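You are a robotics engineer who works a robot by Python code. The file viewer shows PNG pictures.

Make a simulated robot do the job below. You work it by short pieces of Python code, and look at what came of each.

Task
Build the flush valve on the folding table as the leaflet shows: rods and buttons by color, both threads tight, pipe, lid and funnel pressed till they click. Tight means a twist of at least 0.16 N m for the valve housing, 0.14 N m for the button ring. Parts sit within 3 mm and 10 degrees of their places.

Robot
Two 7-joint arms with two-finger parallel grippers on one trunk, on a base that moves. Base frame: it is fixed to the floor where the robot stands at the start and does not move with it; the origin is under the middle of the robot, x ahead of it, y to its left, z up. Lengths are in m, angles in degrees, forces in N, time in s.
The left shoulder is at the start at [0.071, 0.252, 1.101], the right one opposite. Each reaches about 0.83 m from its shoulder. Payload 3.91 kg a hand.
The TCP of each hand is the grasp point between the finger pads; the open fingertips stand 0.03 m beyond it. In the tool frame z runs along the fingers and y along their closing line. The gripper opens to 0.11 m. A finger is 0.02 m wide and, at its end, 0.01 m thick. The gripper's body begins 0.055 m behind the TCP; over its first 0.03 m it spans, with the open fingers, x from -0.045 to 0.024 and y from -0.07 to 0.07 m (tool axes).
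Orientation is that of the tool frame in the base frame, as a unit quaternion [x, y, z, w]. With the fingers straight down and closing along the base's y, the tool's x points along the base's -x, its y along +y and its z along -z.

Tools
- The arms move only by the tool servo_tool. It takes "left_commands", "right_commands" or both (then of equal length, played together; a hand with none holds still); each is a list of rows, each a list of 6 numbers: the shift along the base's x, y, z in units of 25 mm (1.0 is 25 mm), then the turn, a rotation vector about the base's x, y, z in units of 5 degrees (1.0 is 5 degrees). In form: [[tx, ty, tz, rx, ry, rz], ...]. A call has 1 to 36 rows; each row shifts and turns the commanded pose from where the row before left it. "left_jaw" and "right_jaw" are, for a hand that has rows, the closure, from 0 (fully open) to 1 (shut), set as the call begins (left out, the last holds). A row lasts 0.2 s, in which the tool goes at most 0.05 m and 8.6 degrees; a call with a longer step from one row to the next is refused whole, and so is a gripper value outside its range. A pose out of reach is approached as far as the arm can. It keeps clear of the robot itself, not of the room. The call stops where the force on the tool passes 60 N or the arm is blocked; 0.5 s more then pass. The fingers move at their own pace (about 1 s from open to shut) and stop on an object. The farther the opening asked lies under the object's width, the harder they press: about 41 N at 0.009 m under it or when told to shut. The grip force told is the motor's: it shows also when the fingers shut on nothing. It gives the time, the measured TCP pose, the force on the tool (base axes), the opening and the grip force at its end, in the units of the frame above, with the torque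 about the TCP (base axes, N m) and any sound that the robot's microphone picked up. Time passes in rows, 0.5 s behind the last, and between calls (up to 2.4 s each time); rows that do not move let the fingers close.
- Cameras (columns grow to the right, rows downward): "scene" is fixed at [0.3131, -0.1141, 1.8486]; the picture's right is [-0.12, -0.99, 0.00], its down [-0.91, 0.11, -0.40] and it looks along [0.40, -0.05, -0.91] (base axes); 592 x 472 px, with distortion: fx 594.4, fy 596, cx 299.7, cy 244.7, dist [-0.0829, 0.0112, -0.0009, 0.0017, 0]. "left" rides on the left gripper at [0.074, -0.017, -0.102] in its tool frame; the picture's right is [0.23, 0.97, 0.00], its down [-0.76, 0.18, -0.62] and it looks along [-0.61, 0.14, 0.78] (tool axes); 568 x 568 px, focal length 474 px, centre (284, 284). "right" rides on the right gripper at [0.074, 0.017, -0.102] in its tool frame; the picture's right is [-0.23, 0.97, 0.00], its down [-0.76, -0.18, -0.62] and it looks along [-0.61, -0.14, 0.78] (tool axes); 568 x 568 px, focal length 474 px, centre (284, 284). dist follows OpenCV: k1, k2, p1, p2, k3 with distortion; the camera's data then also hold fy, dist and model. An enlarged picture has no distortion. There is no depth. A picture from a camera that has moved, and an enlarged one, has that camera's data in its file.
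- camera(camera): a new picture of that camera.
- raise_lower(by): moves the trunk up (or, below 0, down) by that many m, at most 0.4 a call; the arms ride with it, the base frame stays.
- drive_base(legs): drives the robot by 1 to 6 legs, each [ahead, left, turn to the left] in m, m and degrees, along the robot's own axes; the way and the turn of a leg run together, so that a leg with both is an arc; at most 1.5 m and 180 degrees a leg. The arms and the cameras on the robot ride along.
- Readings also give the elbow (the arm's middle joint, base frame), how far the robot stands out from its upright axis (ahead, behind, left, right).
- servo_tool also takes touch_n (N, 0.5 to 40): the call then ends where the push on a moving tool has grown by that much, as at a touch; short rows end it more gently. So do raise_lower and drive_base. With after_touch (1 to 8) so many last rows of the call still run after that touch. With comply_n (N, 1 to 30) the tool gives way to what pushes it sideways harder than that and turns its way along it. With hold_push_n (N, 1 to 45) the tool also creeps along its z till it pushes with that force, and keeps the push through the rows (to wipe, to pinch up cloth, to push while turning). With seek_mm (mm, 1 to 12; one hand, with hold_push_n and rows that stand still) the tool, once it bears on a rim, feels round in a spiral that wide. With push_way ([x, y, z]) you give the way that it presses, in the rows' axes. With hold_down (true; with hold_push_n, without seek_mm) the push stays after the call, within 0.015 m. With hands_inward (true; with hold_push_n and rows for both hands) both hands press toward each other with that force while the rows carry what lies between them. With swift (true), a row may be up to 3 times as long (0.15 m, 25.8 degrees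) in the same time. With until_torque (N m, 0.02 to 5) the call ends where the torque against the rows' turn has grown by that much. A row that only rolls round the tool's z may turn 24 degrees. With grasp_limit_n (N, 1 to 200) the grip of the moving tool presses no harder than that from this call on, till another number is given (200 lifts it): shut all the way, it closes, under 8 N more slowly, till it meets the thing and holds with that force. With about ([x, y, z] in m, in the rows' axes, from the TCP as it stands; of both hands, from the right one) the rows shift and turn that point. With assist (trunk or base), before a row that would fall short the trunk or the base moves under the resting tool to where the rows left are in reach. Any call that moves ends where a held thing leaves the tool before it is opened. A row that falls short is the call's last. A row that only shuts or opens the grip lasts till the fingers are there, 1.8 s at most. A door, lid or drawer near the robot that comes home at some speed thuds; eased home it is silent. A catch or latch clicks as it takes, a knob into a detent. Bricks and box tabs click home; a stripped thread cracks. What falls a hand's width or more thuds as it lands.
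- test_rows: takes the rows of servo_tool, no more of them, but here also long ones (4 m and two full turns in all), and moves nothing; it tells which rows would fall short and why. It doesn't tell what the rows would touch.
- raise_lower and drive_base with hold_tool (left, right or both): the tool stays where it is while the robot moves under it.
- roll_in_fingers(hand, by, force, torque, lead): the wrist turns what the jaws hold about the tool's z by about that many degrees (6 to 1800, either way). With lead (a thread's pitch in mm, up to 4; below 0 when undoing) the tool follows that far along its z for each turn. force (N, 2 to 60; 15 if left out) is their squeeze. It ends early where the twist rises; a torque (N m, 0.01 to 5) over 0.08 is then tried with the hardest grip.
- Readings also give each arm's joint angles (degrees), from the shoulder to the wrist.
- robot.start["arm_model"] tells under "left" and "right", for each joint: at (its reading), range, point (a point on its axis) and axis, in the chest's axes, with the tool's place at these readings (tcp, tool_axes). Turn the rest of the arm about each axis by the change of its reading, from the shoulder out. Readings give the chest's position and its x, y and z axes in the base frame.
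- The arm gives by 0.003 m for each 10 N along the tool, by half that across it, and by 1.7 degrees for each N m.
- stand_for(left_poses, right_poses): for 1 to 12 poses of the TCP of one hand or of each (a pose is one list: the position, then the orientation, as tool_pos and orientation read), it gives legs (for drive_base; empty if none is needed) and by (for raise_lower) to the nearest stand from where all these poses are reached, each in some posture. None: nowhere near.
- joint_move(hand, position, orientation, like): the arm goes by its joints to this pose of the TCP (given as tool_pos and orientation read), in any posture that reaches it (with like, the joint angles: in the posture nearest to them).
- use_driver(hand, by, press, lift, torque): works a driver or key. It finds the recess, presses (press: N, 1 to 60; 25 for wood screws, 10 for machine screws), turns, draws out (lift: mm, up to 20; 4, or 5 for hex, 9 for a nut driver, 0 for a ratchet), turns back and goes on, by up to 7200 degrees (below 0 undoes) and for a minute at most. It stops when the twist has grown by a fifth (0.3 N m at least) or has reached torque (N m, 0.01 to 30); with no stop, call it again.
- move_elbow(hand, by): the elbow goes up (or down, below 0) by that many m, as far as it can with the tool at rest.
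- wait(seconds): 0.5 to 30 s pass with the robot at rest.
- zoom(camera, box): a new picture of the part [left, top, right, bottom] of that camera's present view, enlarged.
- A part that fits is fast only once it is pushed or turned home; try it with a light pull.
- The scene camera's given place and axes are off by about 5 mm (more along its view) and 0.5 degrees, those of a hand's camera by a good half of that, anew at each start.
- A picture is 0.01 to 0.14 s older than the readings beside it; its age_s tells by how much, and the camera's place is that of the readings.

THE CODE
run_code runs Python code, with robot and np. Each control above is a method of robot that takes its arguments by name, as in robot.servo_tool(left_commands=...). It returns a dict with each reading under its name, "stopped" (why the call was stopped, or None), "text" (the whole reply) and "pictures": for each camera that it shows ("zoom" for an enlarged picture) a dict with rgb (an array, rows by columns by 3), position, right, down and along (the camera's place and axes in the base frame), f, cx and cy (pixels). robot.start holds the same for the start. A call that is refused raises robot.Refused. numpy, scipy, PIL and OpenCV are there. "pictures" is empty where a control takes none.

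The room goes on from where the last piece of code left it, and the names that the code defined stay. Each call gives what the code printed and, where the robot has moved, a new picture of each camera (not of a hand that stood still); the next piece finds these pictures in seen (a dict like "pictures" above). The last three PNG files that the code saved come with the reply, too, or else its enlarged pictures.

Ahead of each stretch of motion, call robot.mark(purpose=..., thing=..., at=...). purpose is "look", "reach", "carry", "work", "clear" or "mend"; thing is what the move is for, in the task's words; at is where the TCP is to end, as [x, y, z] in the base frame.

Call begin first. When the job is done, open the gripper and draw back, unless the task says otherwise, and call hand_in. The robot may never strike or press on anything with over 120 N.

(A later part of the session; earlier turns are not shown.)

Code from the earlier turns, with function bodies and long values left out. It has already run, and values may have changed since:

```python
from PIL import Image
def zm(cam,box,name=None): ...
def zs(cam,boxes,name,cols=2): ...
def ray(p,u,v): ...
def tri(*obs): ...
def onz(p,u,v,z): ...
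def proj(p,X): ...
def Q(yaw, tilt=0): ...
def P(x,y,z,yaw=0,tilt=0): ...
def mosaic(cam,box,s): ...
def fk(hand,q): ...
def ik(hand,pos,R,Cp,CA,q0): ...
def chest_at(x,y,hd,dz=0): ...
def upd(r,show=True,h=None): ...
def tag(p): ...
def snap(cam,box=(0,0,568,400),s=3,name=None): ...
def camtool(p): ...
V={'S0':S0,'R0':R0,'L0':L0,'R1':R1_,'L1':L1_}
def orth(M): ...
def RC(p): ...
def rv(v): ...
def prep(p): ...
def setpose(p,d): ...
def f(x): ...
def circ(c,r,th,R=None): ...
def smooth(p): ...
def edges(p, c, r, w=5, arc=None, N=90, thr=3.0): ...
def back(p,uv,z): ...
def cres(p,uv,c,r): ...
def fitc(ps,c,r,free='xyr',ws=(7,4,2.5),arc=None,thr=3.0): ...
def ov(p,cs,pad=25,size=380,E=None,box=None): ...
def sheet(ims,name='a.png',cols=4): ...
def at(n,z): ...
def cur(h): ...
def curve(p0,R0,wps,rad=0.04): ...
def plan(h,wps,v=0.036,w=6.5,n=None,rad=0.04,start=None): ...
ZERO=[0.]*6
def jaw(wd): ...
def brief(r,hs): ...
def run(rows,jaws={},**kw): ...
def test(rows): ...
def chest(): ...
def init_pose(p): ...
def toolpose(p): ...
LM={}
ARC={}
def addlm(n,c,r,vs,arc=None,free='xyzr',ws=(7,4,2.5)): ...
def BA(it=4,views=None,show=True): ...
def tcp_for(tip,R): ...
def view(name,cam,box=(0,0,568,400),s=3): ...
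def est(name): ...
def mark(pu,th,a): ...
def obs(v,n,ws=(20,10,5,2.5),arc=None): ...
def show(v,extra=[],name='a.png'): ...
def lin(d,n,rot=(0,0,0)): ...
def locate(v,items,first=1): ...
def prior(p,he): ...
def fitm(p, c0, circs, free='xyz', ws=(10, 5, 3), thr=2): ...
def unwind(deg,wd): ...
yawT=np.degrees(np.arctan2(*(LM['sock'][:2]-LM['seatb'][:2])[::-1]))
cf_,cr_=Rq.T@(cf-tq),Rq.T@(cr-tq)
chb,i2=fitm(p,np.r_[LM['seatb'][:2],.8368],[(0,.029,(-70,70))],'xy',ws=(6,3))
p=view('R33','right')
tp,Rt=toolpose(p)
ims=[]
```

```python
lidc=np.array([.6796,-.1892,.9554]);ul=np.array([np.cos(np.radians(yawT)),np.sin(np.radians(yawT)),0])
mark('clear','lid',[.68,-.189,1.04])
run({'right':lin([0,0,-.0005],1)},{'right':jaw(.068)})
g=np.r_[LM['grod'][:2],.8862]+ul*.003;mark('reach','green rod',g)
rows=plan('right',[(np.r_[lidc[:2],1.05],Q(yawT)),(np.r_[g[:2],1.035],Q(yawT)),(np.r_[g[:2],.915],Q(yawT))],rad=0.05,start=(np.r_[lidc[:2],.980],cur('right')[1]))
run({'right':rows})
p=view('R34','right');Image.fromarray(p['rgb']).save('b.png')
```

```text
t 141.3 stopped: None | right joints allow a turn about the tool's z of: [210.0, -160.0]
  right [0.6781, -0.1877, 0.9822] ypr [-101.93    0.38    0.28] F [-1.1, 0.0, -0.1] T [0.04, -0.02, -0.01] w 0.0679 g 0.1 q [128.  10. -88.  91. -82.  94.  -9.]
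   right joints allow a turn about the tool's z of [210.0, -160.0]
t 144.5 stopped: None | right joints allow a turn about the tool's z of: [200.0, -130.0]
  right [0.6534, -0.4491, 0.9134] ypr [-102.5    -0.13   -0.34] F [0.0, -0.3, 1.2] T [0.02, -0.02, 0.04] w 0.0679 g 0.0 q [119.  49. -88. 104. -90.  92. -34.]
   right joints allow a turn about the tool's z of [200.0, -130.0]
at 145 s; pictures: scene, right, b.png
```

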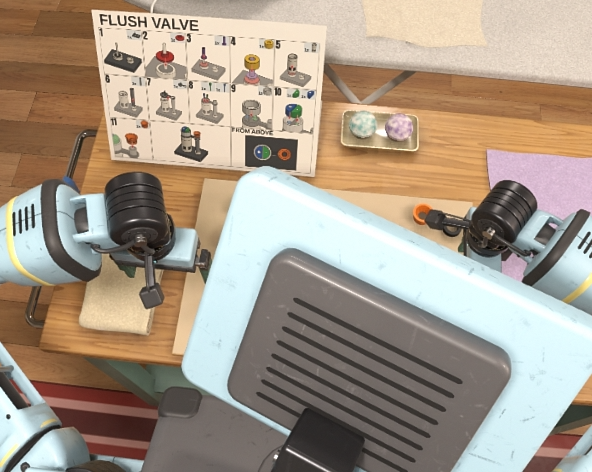

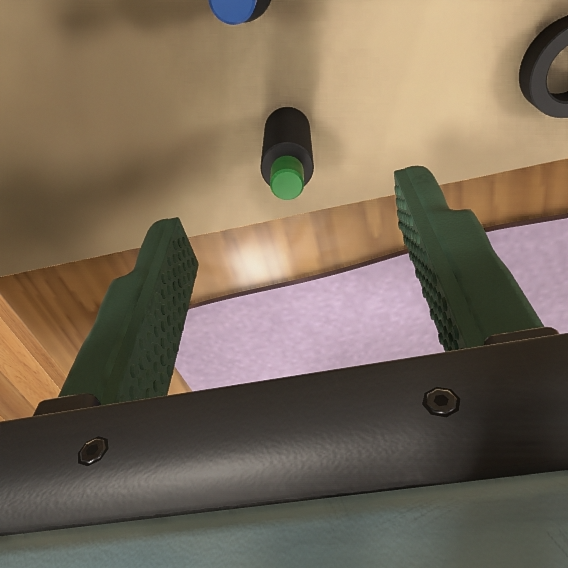

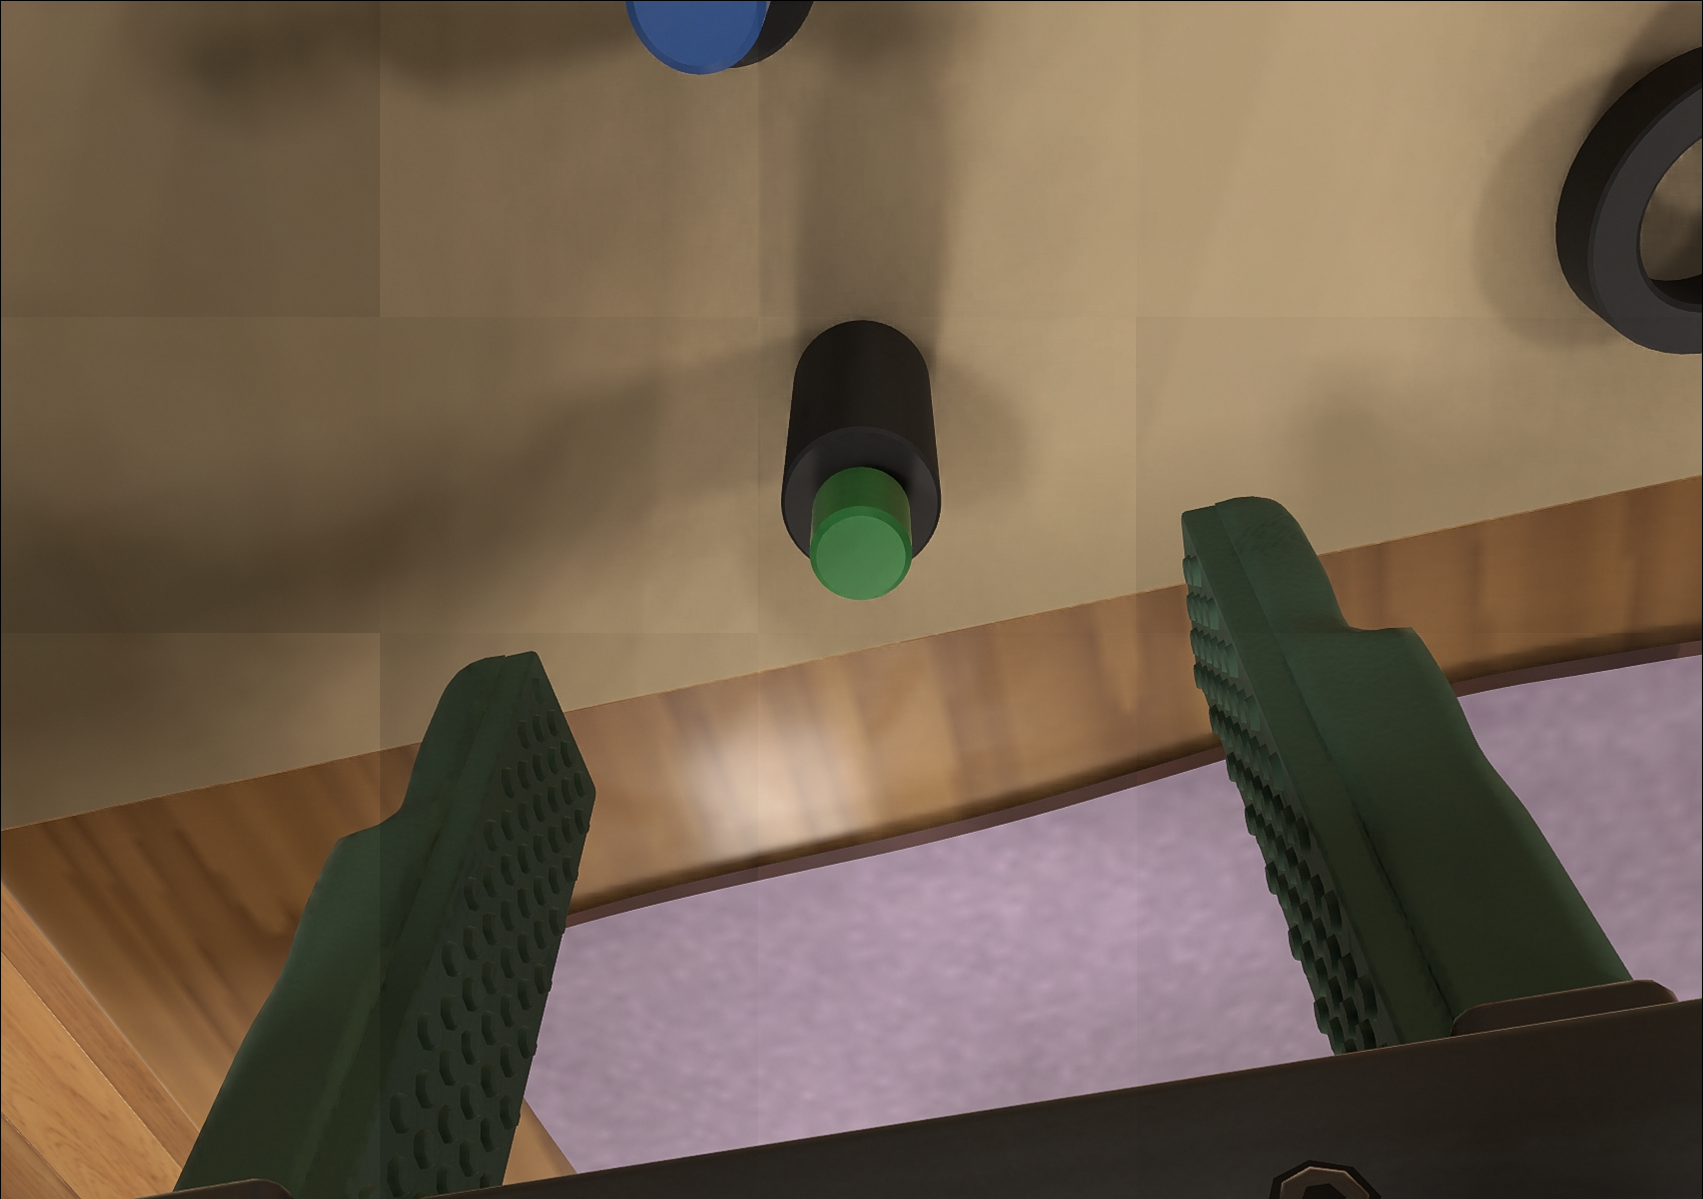

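```python
import warnings;warnings.filterwarnings('ignore')
LM['gh']=np.array([.6546,-.4446,.8115,.010]);ARC['gh']=(-70,70);LM['bh']=np.array([.6674,-.386,.8115,.010]);ARC['bh']=(-70,70)
for v in 'R3 R15 R10 R26 R27 S0'.split(): obs(v,'gh',ws=(5,3))
for v in 'R4 R9 R15 R16 R10 R26 R27 S0'.split(): obs(v,'bh',ws=(5,3))
locate('R34',['gh',('brod',(110,250)),'grod','hold'],1);BA(show=False);print(LM['grod'],LM['gh'])
g=np.r_[LM['grod'][:2],.8862]+ul*.003
run({'right':plan('right',[(g,Q(yawT))],v=.014,start=est('R34'))},{'right':jaw(.026)})
p=view('R35','right');locate('R35',['gh','grod','hold',('brod',(110,250))],1);d=g-est('R35')[0];print(d);show('R35')
```

```text
worst [(8.1, ('prior', 'R34')), (0.3, ('R34', 'brod')), (0.3, ('R34', 'grod')), (0.1, ('R34', 'gh')), (0.1, ('R34', 'hold'))]
R34 tcp-reading mm [0.82 1.14 0.13] [-0.3  0.1 -1.5  0.2  0.9 -1.2  0.1  0.   0.7]
[ 0.6544 -0.4445  0.8646  0.006 ] [ 0.6545 -0.4445  0.8119  0.01  ]
t 145.9 stopped: None | right joints allow a turn about the tool's z of: [200.0, -130.0]
  right [0.6525, -0.4459, 0.8873] ypr [-102.02    0.25   -0.06] F [0.3, 0.6, -0.4] T [-0.01, 0.01, 0.02] w 0.0252 g 0.0 q [116.  48. -89. 105. -93.  89. -34.]
   right joints allow a turn about the tool's z of [200.0, -130.0]
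worst [(2.0, ('prior', 'R35')), (0.2, ('R35', 'grod')), (0.1, ('R35', 'gh')), (0.1, ('R35', 'brod'))]
R35 tcp-reading mm [0.41 0.08 0.13] [ 0.2  0.3 -0.5 -0.4 -0.2 -1.  -0.1 -0.1  0.3]
[ 0.0009 -0.0017 -0.0012]
at 146 s; pictures: scene, right, a.png
```

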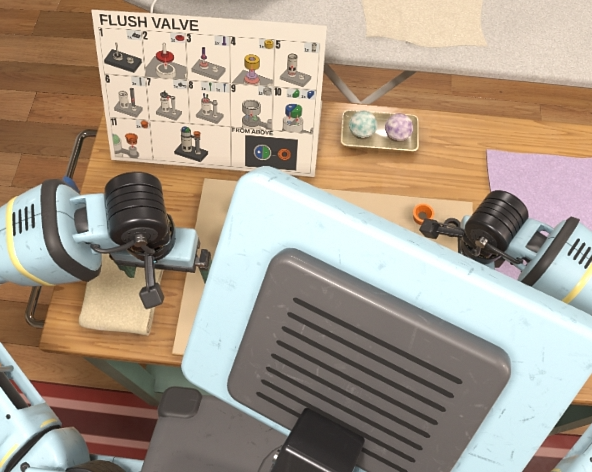

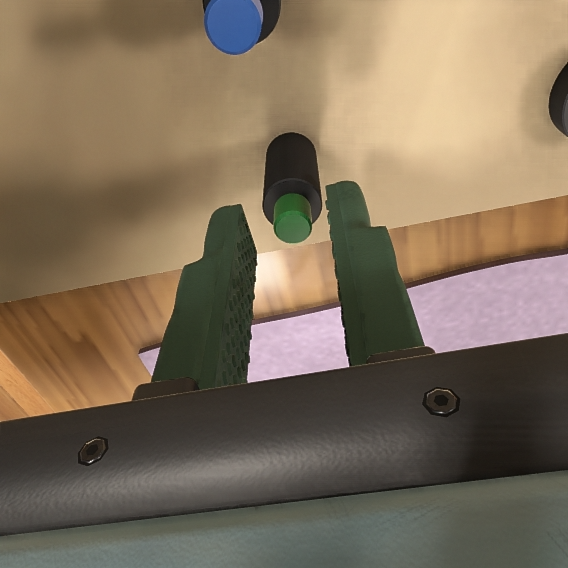

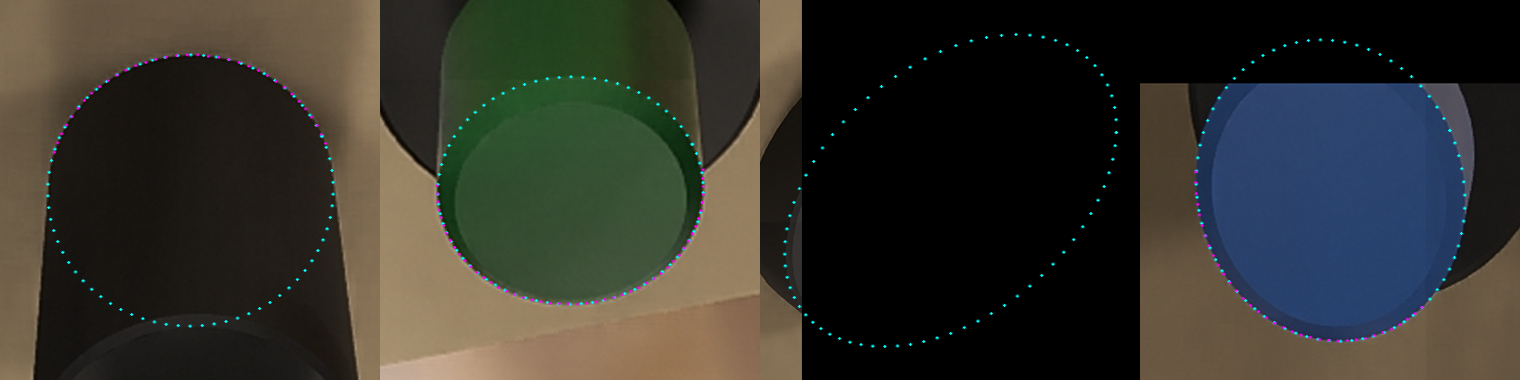

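```python
r=run({'right':lin(d*.9,1)+[ZERO]*3},{'right':1.0},grasp_limit_n=20)
assert .008<r['right_gripper_width']<.013
p0=g.copy();hg=lidc+ul*.0125;hb_=lidc-ul*.0125
g=np.r_[hg[:2],1.046]+ul*.003;mark('carry','green rod',[g[0],g[1],.995])
run({'right':plan('right',[(np.r_[p0[:2],1.085],Q(yawT)),(np.r_[g[:2],1.08],Q(yawT)),(g,Q(yawT))],rad=0.08,v=.032,start=(p0,cur('right')[1]))})
p=view('R36','right');Image.fromarray(p['rgb']).save('b.png')
```

```text
t 146.9 stopped: None | right joints allow a turn about the tool's z of: [200.0, -130.0]
  right [0.6536, -0.4475, 0.8853] ypr [-102.02    0.25   -0.06] F [0.3, -0.3, -0.4] T [0.0, 0.03, 0.0] w 0.0109 g 20.1 q [116.  48. -89. 104. -93.  89. -35.]
   right_mean force [-0.12, -0.02, 0.23]
   right joints allow a turn about the tool's z of [200.0, -130.0]
t 150.4 stopped: None | right joints allow a turn about the tool's z of: [200.0, -160.0]
  right [0.6768, -0.2039, 1.0444] ypr [-102.09    0.16    0.02] F [0.6, -0.2, -0.6] T [0.0, 0.01, -0.02] w 0.0109 g 20.5 q [139.  12. -90.  89. -72.  94. -13.]
   right joints allow a turn about the tool's z of [200.0, -160.0]
at 150 s; pictures: scene, right, b.png
```

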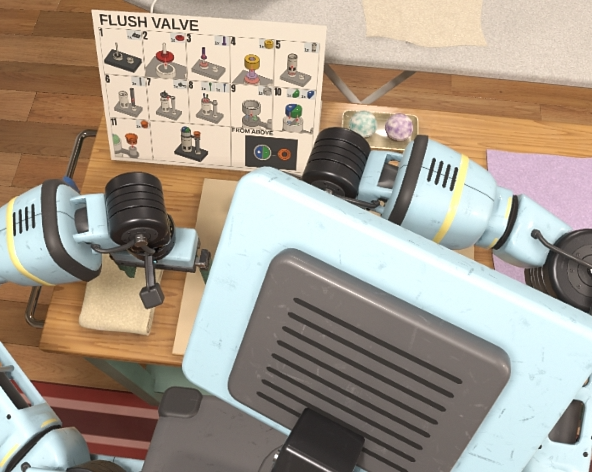

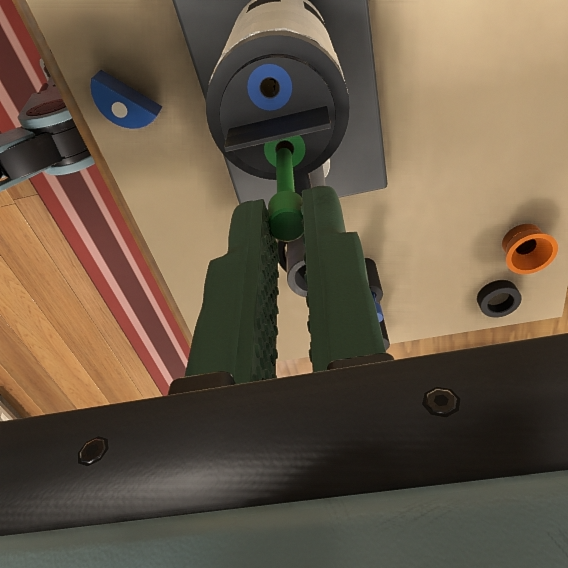

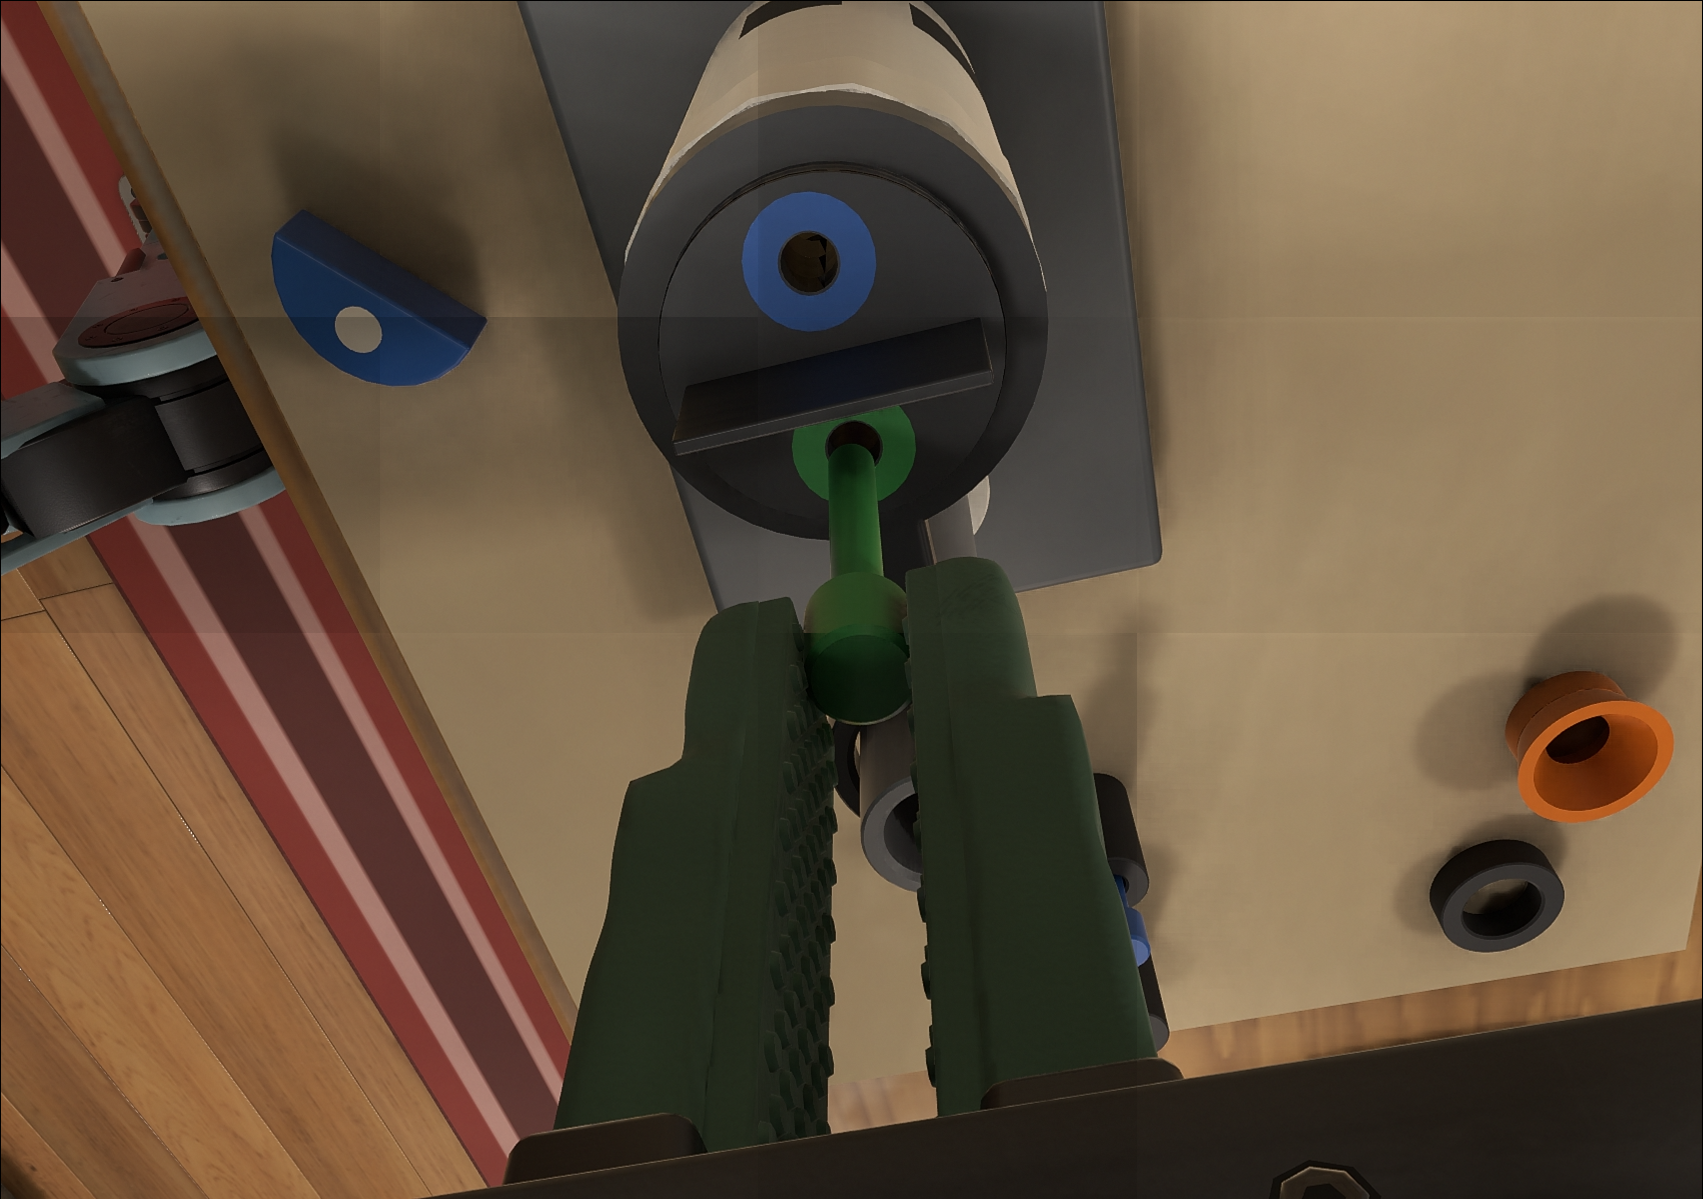

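```python
locate('R36',['bdot','fun',('hold',(80,280))],1);tp,Rt=toolpose(p)
cB,i0=fitm(p,np.r_[hb_[:2],.9617],[(0,.00847,None)],'xyz',ws=(8,4,3))
cF,i5=fitm(p,lidc,[(0,.029,(60,300))],'xyz',ws=(8,4,3))
cG,i1=fitm(p,np.r_[hg[:2],cB[2]],[(0,.00847,[(70,140),(220,290)])],'xy',ws=(8,4,3))
ch,i2=fitm(p,tp+Rt@[.003,0,.0212],[(0,.006,(130,230)),(-.011,.006,(-60,60))],'xy',ws=(8,4,3))
ctip,i3=fitm(p,ch-[0,0,.0527],[(0,.003,(-80,80))],'xy',ws=(8,4,3))
LM['Lb']=np.r_[cB,.00847];ARC['Lb']=None;obs('R36','Lb',ws=(3,));LM['Lf']=np.r_[cF,.029];ARC['Lf']=(70,290);obs('R36','Lf',ws=(3,))
print(cG-ctip);show('R36',[i1,i2,i3])
```

```text
worst [(5.1, ('prior', 'R36')), (0.2, ('R36', 'bdot')), (0.2, ('R36', 'fun')), (0.1, ('R36', 'hold'))]
R36 tcp-reading mm [0.46 0.27 1.25] [ 0.4 -0.2  0.1 -0.4 -0.1 -0.9  0.   0.3  1. ]
fit [ 681.86 -177.03  961.72] in tool [27.14 -1.11 83.88] res 0.027
fit [ 679.19 -189.27  955.3 ] in tool [14.62 -1.16 90.33] res 0.021
fit [ 676.54 -201.47  961.72] in tool [ 2.13 -1.2  83.93] res 0.017
fit [ 677.92 -199.89 1024.45] in tool [ 3.84 -0.14 21.2 ] res 0.039
fit [ 677.   -199.66  971.75] in tool [ 3.97 -1.12 73.9 ] res 0.032
[-0.0005 -0.0018 -0.01  ]
at 150 s; pictures: a.png
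```

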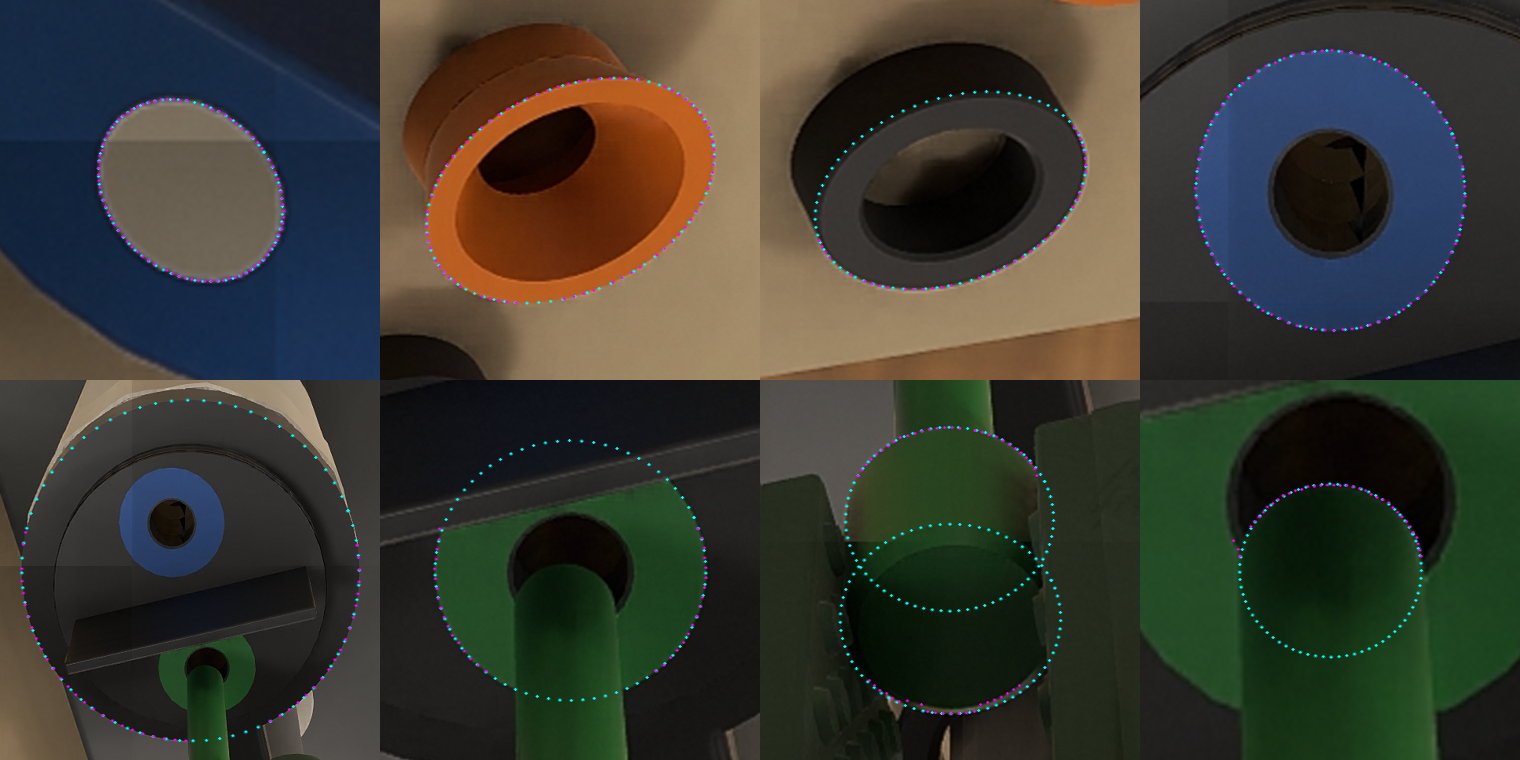

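```python
tipT=Rt.T@(ctip-tp);headT=Rt.T@(ch-tp);d=cG-ctip
r=run({'right':lin([d[0],d[1],-.0065],2)})
p=view('R37','right');locate('R37',['Lb','Lf','bdot','fun'],1);tp,Rt=toolpose(p)
d=cG-(tp+Rt@tipT);d2=cG-(tp+Rt@headT);print(d,d2)
assert np.linalg.norm(d[:2])<.002
dz=d2[2]+.0113
r=run({'right':lin([d[0],d[1],-.001],1)+lin([0,0,-.007],3)+lin([d2[0]-d[0],d2[1]-d[1],-.032],7)+lin([0,0,dz+.040],3)+[ZERO]*2},touch_n=4,comply_n=1.5)
```

```text
t 151.1 stopped: None | right joints allow a turn about the tool's z of: [200.0, -160.0]
  right [0.6778, -0.2067, 1.0403] ypr [-102.02   -0.      0.  ] F [0.6, -0.3, -0.2] T [0.02, 0.02, -0.01] w 0.0109 g 20.1 q [138.  13. -90.  90. -72.  94. -13.]
   right joints allow a turn about the tool's z of [200.0, -160.0]
worst [(5.5, ('prior', 'R37')), (0.3, ('R37', 'Lb')), (0.3, ('R37', 'Lf')), (0.2, ('R37', 'bdot')), (0.2, ('R37', 'fun'))]
R37 tcp-reading mm [-0.79 -0.47 -0.9 ] [-0.3 -0.  -0.7 -1.5  0.2  0.   0.2 -0.   0.4]
[-0.0002  0.0016 -0.0038] [-0.0011  0.0019 -0.0565]
t 154.5 stopped: None | right joints allow a turn about the tool's z of: [210.0, -160.0]
  right [0.6746, -0.2054, 0.9952] ypr [-102.02   -0.      0.  ] F [-0.3, 1.2, 1.9] T [0.0, 0.01, 0.0] w 0.0109 g 19.8 q [134.  13. -93.  93. -76.  90. -11.]
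   right_mean force [0.43, 0.16, 0.59]
   right joints allow a turn about the tool's z of [210.0, -160.0]
at 155 s; pictures: scene, right, 655_zoom.png, 656_zoom.png, 657_zoom.png
```

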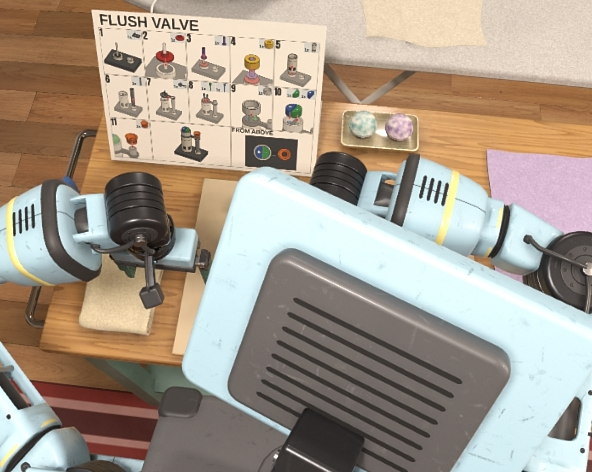

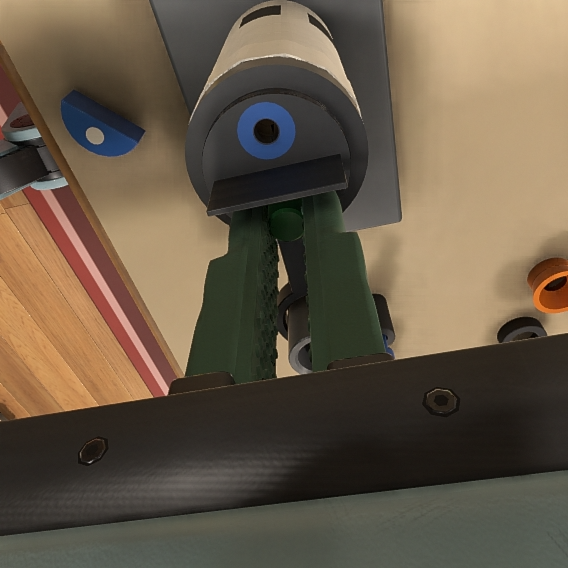

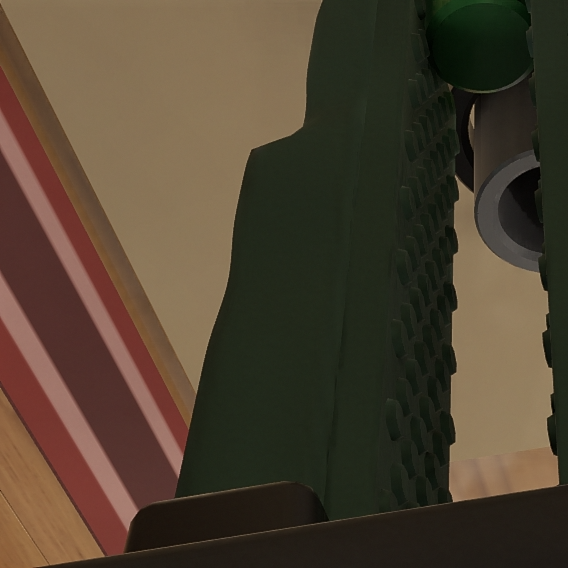

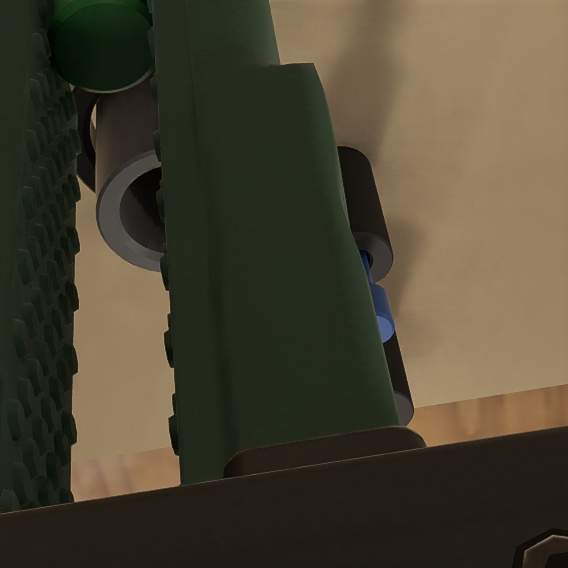

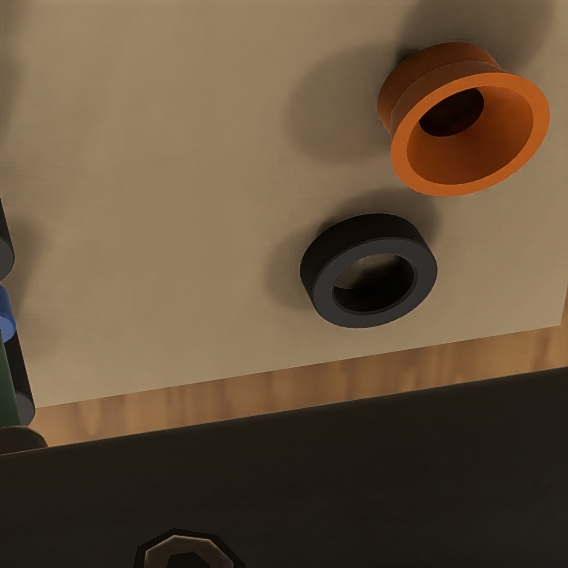

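```python
p=view('R38','right');locate('R38',['Lb','bdot','fun'],1);tp,Rt=toolpose(p);print(tp+Rt@headT-cG)
mark('clear','green rod',[tp[0],tp[1],1.04])
run({'right':[ZERO]},{'right':jaw(.026)})
g=np.r_[LM['brod'][:2],.8992]-ul*.003;mark('reach','blue rod',g)
rows=plan('right',[(np.r_[tp[:2],1.055],Q(yawT)),(np.r_[g[:2],1.04],Q(yawT)),(np.r_[g[:2],.925],Q(yawT))],rad=0.05,v=.032,start=est('R38'))
run({'right':rows+lin([0,0,-.004],1)+lin([0,0,-.002],1)})
p=view('R39','right');locate('R39',['bh','brod','gh','fun',('hold',(80,280))],1);show('R39');print(g-est('R39')[0])
```

```text
worst [(7.8, ('prior', 'R38')), (0.5, ('R38', 'Lb')), (0.4, ('R38', 'bdot')), (0.0, ('R38', 'fun'))]
R38 tcp-reading mm [ 1.46 -0.22 -0.57] [-0.6 -0.2 -0.6 -0.3  0.7 -1.2  0.1 -0.1  1.1]
[ 0.0002 -0.0004  0.0117]
t 155.1 stopped: None | right joints allow a turn about the tool's z of: [210.0, -160.0]
  right [0.6745, -0.2055, 0.9951] ypr [-102.02    0.09   -0.07] F [0.7, -0.1, 1.0] T [-0.04, 0.01, 0.0] w 0.0258 g 0.0 q [134.  13. -93.  93. -76.  90. -11.]
   right_mean force [0.18, -0.08, 0.19]
   right joints allow a turn about the tool's z of [210.0, -160.0]
t 158.6 stopped: None | right joints allow a turn about the tool's z of: [200.0, -140.0]
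  right [0.6655, -0.3845, 0.9179] ypr [-102.5    -0.09    0.07] F [-0.3, -0.1, 0.1] T [0.0, -0.01, -0.02] w 0.0258 g 0.0 q [126.  40. -96. 104. -86.  86. -26.]
   right joints allow a turn about the tool's z of [200.0, -140.0]
worst [(7.3, ('prior', 'R39')), (0.5, ('R39', 'bh')), (0.4, ('R39', 'gh')), (0.4, ('R39', 'hold')), (0.3, ('R39', 'brod'))]
R39 tcp-reading mm [0.93 0.48 1.4 ] [ 0.1 -0.  -0.6 -0.   0.5  0.   0.1 -0.4  1.3]
[ 0.0014  0.001  -0.0201]
at 159 s; pictures: scene, right, a.png
```

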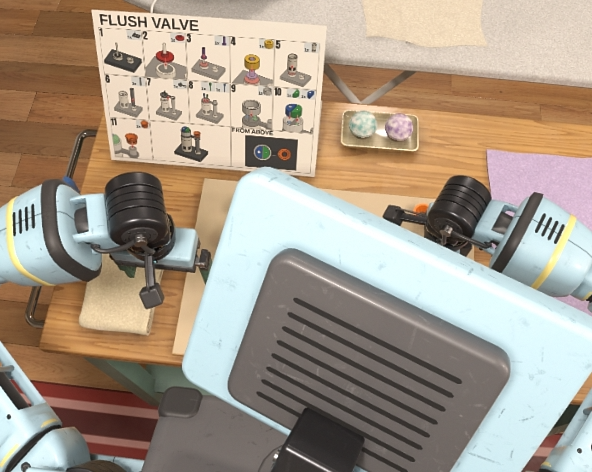

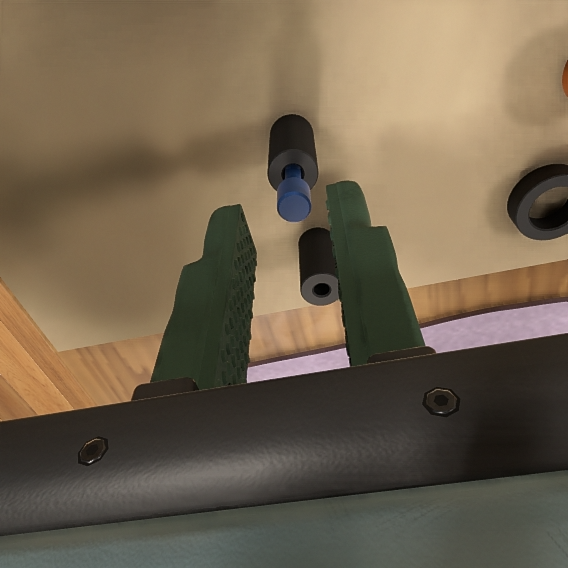

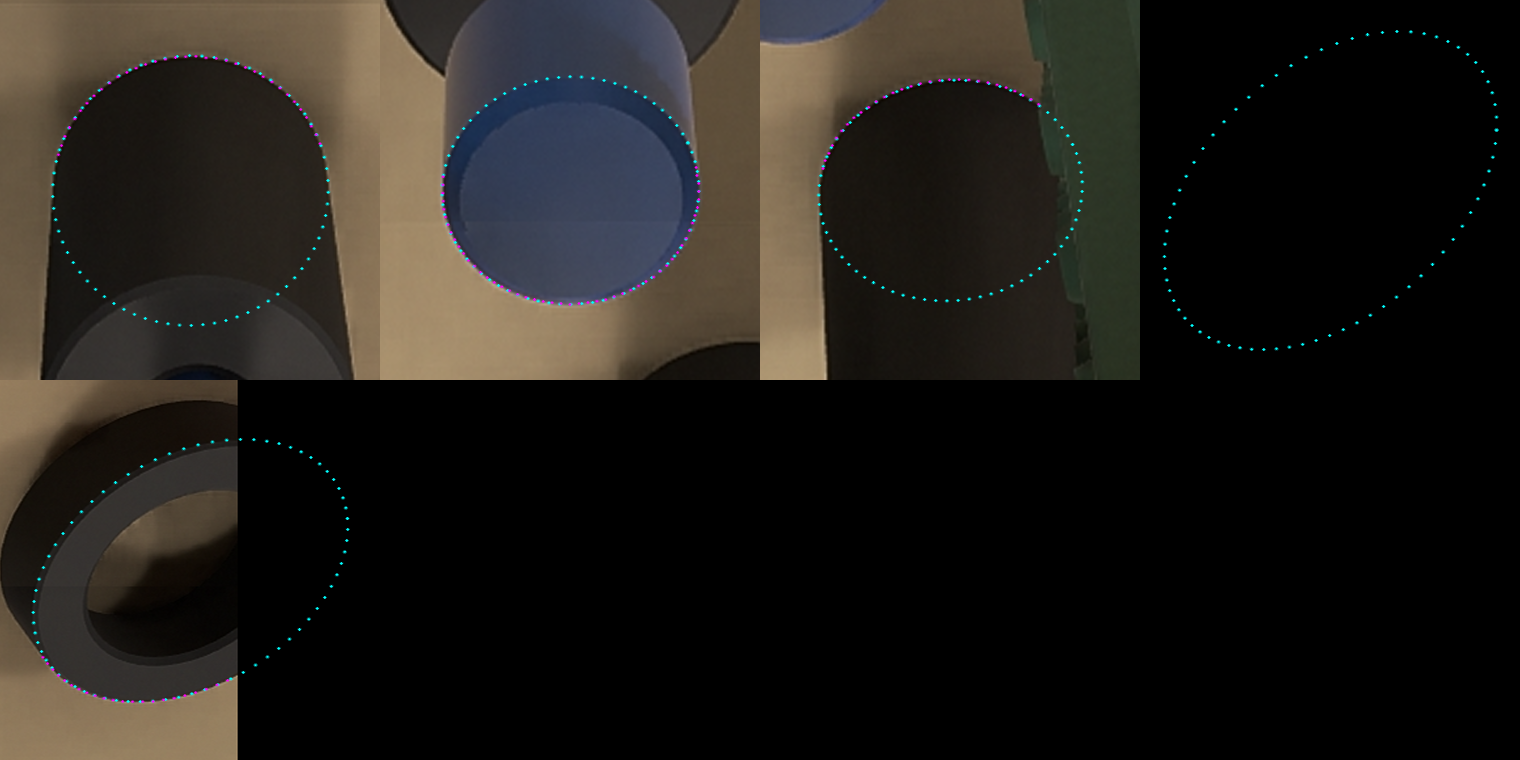

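```python
d=g-est('R39')[0]
run({'right':lin([d[0]*.6,d[1]*.6,d[2]*.8],3,(0,0,.2))+lin([0,0,d[2]*.2],2)})
p=view('R40','right');locate('R40',['bh','brod','gh',('hold',(80,280))],1);d=g-est('R40')[0];print(d);assert np.linalg.norm(d)<.003
r=run({'right':lin(d*.7,1)+[ZERO]*3},{'right':1.0},grasp_limit_n=20)
assert .008<r['right_gripper_width']<.013
p0=g.copy()
g=np.r_[cB[:2],1.063]-ul*.003;mark('carry','blue rod',[g[0],g[1],.995])
run({'right':plan('right',[(np.r_[p0[:2],1.105],Q(yawT)),(np.r_[g[:2],1.10],Q(yawT)),(g,Q(yawT))],rad=0.07,v=.032,start=(p0,cur('right')[1]))+lin([0,0,-.004],1)+lin([0,0,-.002],1)})
p=view('R41','right');Image.fromarray(p['rgb']).save('b.png')
locate('R41',['bdot','fun',('Lb',(-130,130)),('Lf',[(70,110),(250,290)]),('hold',(80,280))],1);tp,Rt=toolpose(p)
ch,i2=fitm(p,tp+Rt@[-.003,0,.0218],[(0,.006,(130,230)),(-.011,.006,(-60,60))],'xy',ws=(12,6,3))
ctip,i3=fitm(p,ch-[0,0,.0657],[(0,.003,(-80,80))],'xy',ws=(8,4,3))
print(cB-ctip,cB-ch);show('R41',[i2,i3])
```

```text
t 159.8 stopped: None | right joints allow a turn about the tool's z of: [200.0, -140.0]
  right [0.6677, -0.3827, 0.8989] ypr [-102.59   -0.09    0.07] F [0.5, -0.2, -0.2] T [-0.04, 0.03, -0.02] w 0.0258 g 0.0 q [124.  39. -97. 104. -88.  85. -26.]
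   right joints allow a turn about the tool's z of [200.0, -140.0]
worst [(4.6, ('prior', 'R40')), (0.4, ('R40', 'hold')), (0.3, ('R40', 'brod')), (0.1, ('R40', 'bh')), (0.1, ('R40', 'gh'))]
R40 tcp-reading mm [-0.07 -0.61  0.12] [-0.2 -0.   0.2 -0.2  1.7 -0.3  0.7  0.2  0.6]
[0.0002 0.0003 0.0002]
t 161.6 stopped: None | right joints allow a turn about the tool's z of: [200.0, -140.0]
  right [0.6675, -0.3821, 0.8997] ypr [-102.5    -0.09    0.07] F [0.3, 0.1, 0.0] T [0.0, 0.04, -0.01] w 0.0105 g 19.5 q [124.  39. -97. 104. -88.  85. -26.]
   right_mean force [0.36, -0.12, -0.05]
   right joints allow a turn about the tool's z of [200.0, -140.0]
t 165.3 stopped: None | right joints allow a turn about the tool's z of: [200.0, -160.0]
  right [0.6837, -0.1735, 1.0565] ypr [-102.02   -0.      0.  ] F [0.4, 0.3, -0.2] T [0.04, 0.01, -0.04] w 0.0108 g 19.6 q [140.   7. -90.  84. -70.  95. -13.]
   right joints allow a turn about the tool's z of [200.0, -160.0]
worst [(5.3, ('prior', 'R41')), (0.5, ('R41', 'hold')), (0.4, ('R41', 'fun')), (0.4, ('R41', 'Lb')), (0.1, ('R41', 'bdot')), (0.1, ('R41', 'Lf'))]
R41 tcp-reading mm [-0.43 -0.38  0.2 ] [ 0.7 -0.6 -0.6 -1.   0.3 -0.7  0.5  0.2  1.2]
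fit [ 682.26 -177.67 1034.9 ] in tool [-3.95 -0.21 21.8 ] res 0.057
fit [ 683.13 -177.64  969.2 ] in tool [-3.82  0.58 87.5 ] res 0.003
[-0.0013  0.0006 -0.0075] [-0.0004  0.0006 -0.0732]
at 165 s; pictures: scene, right, b.png, a.png
```

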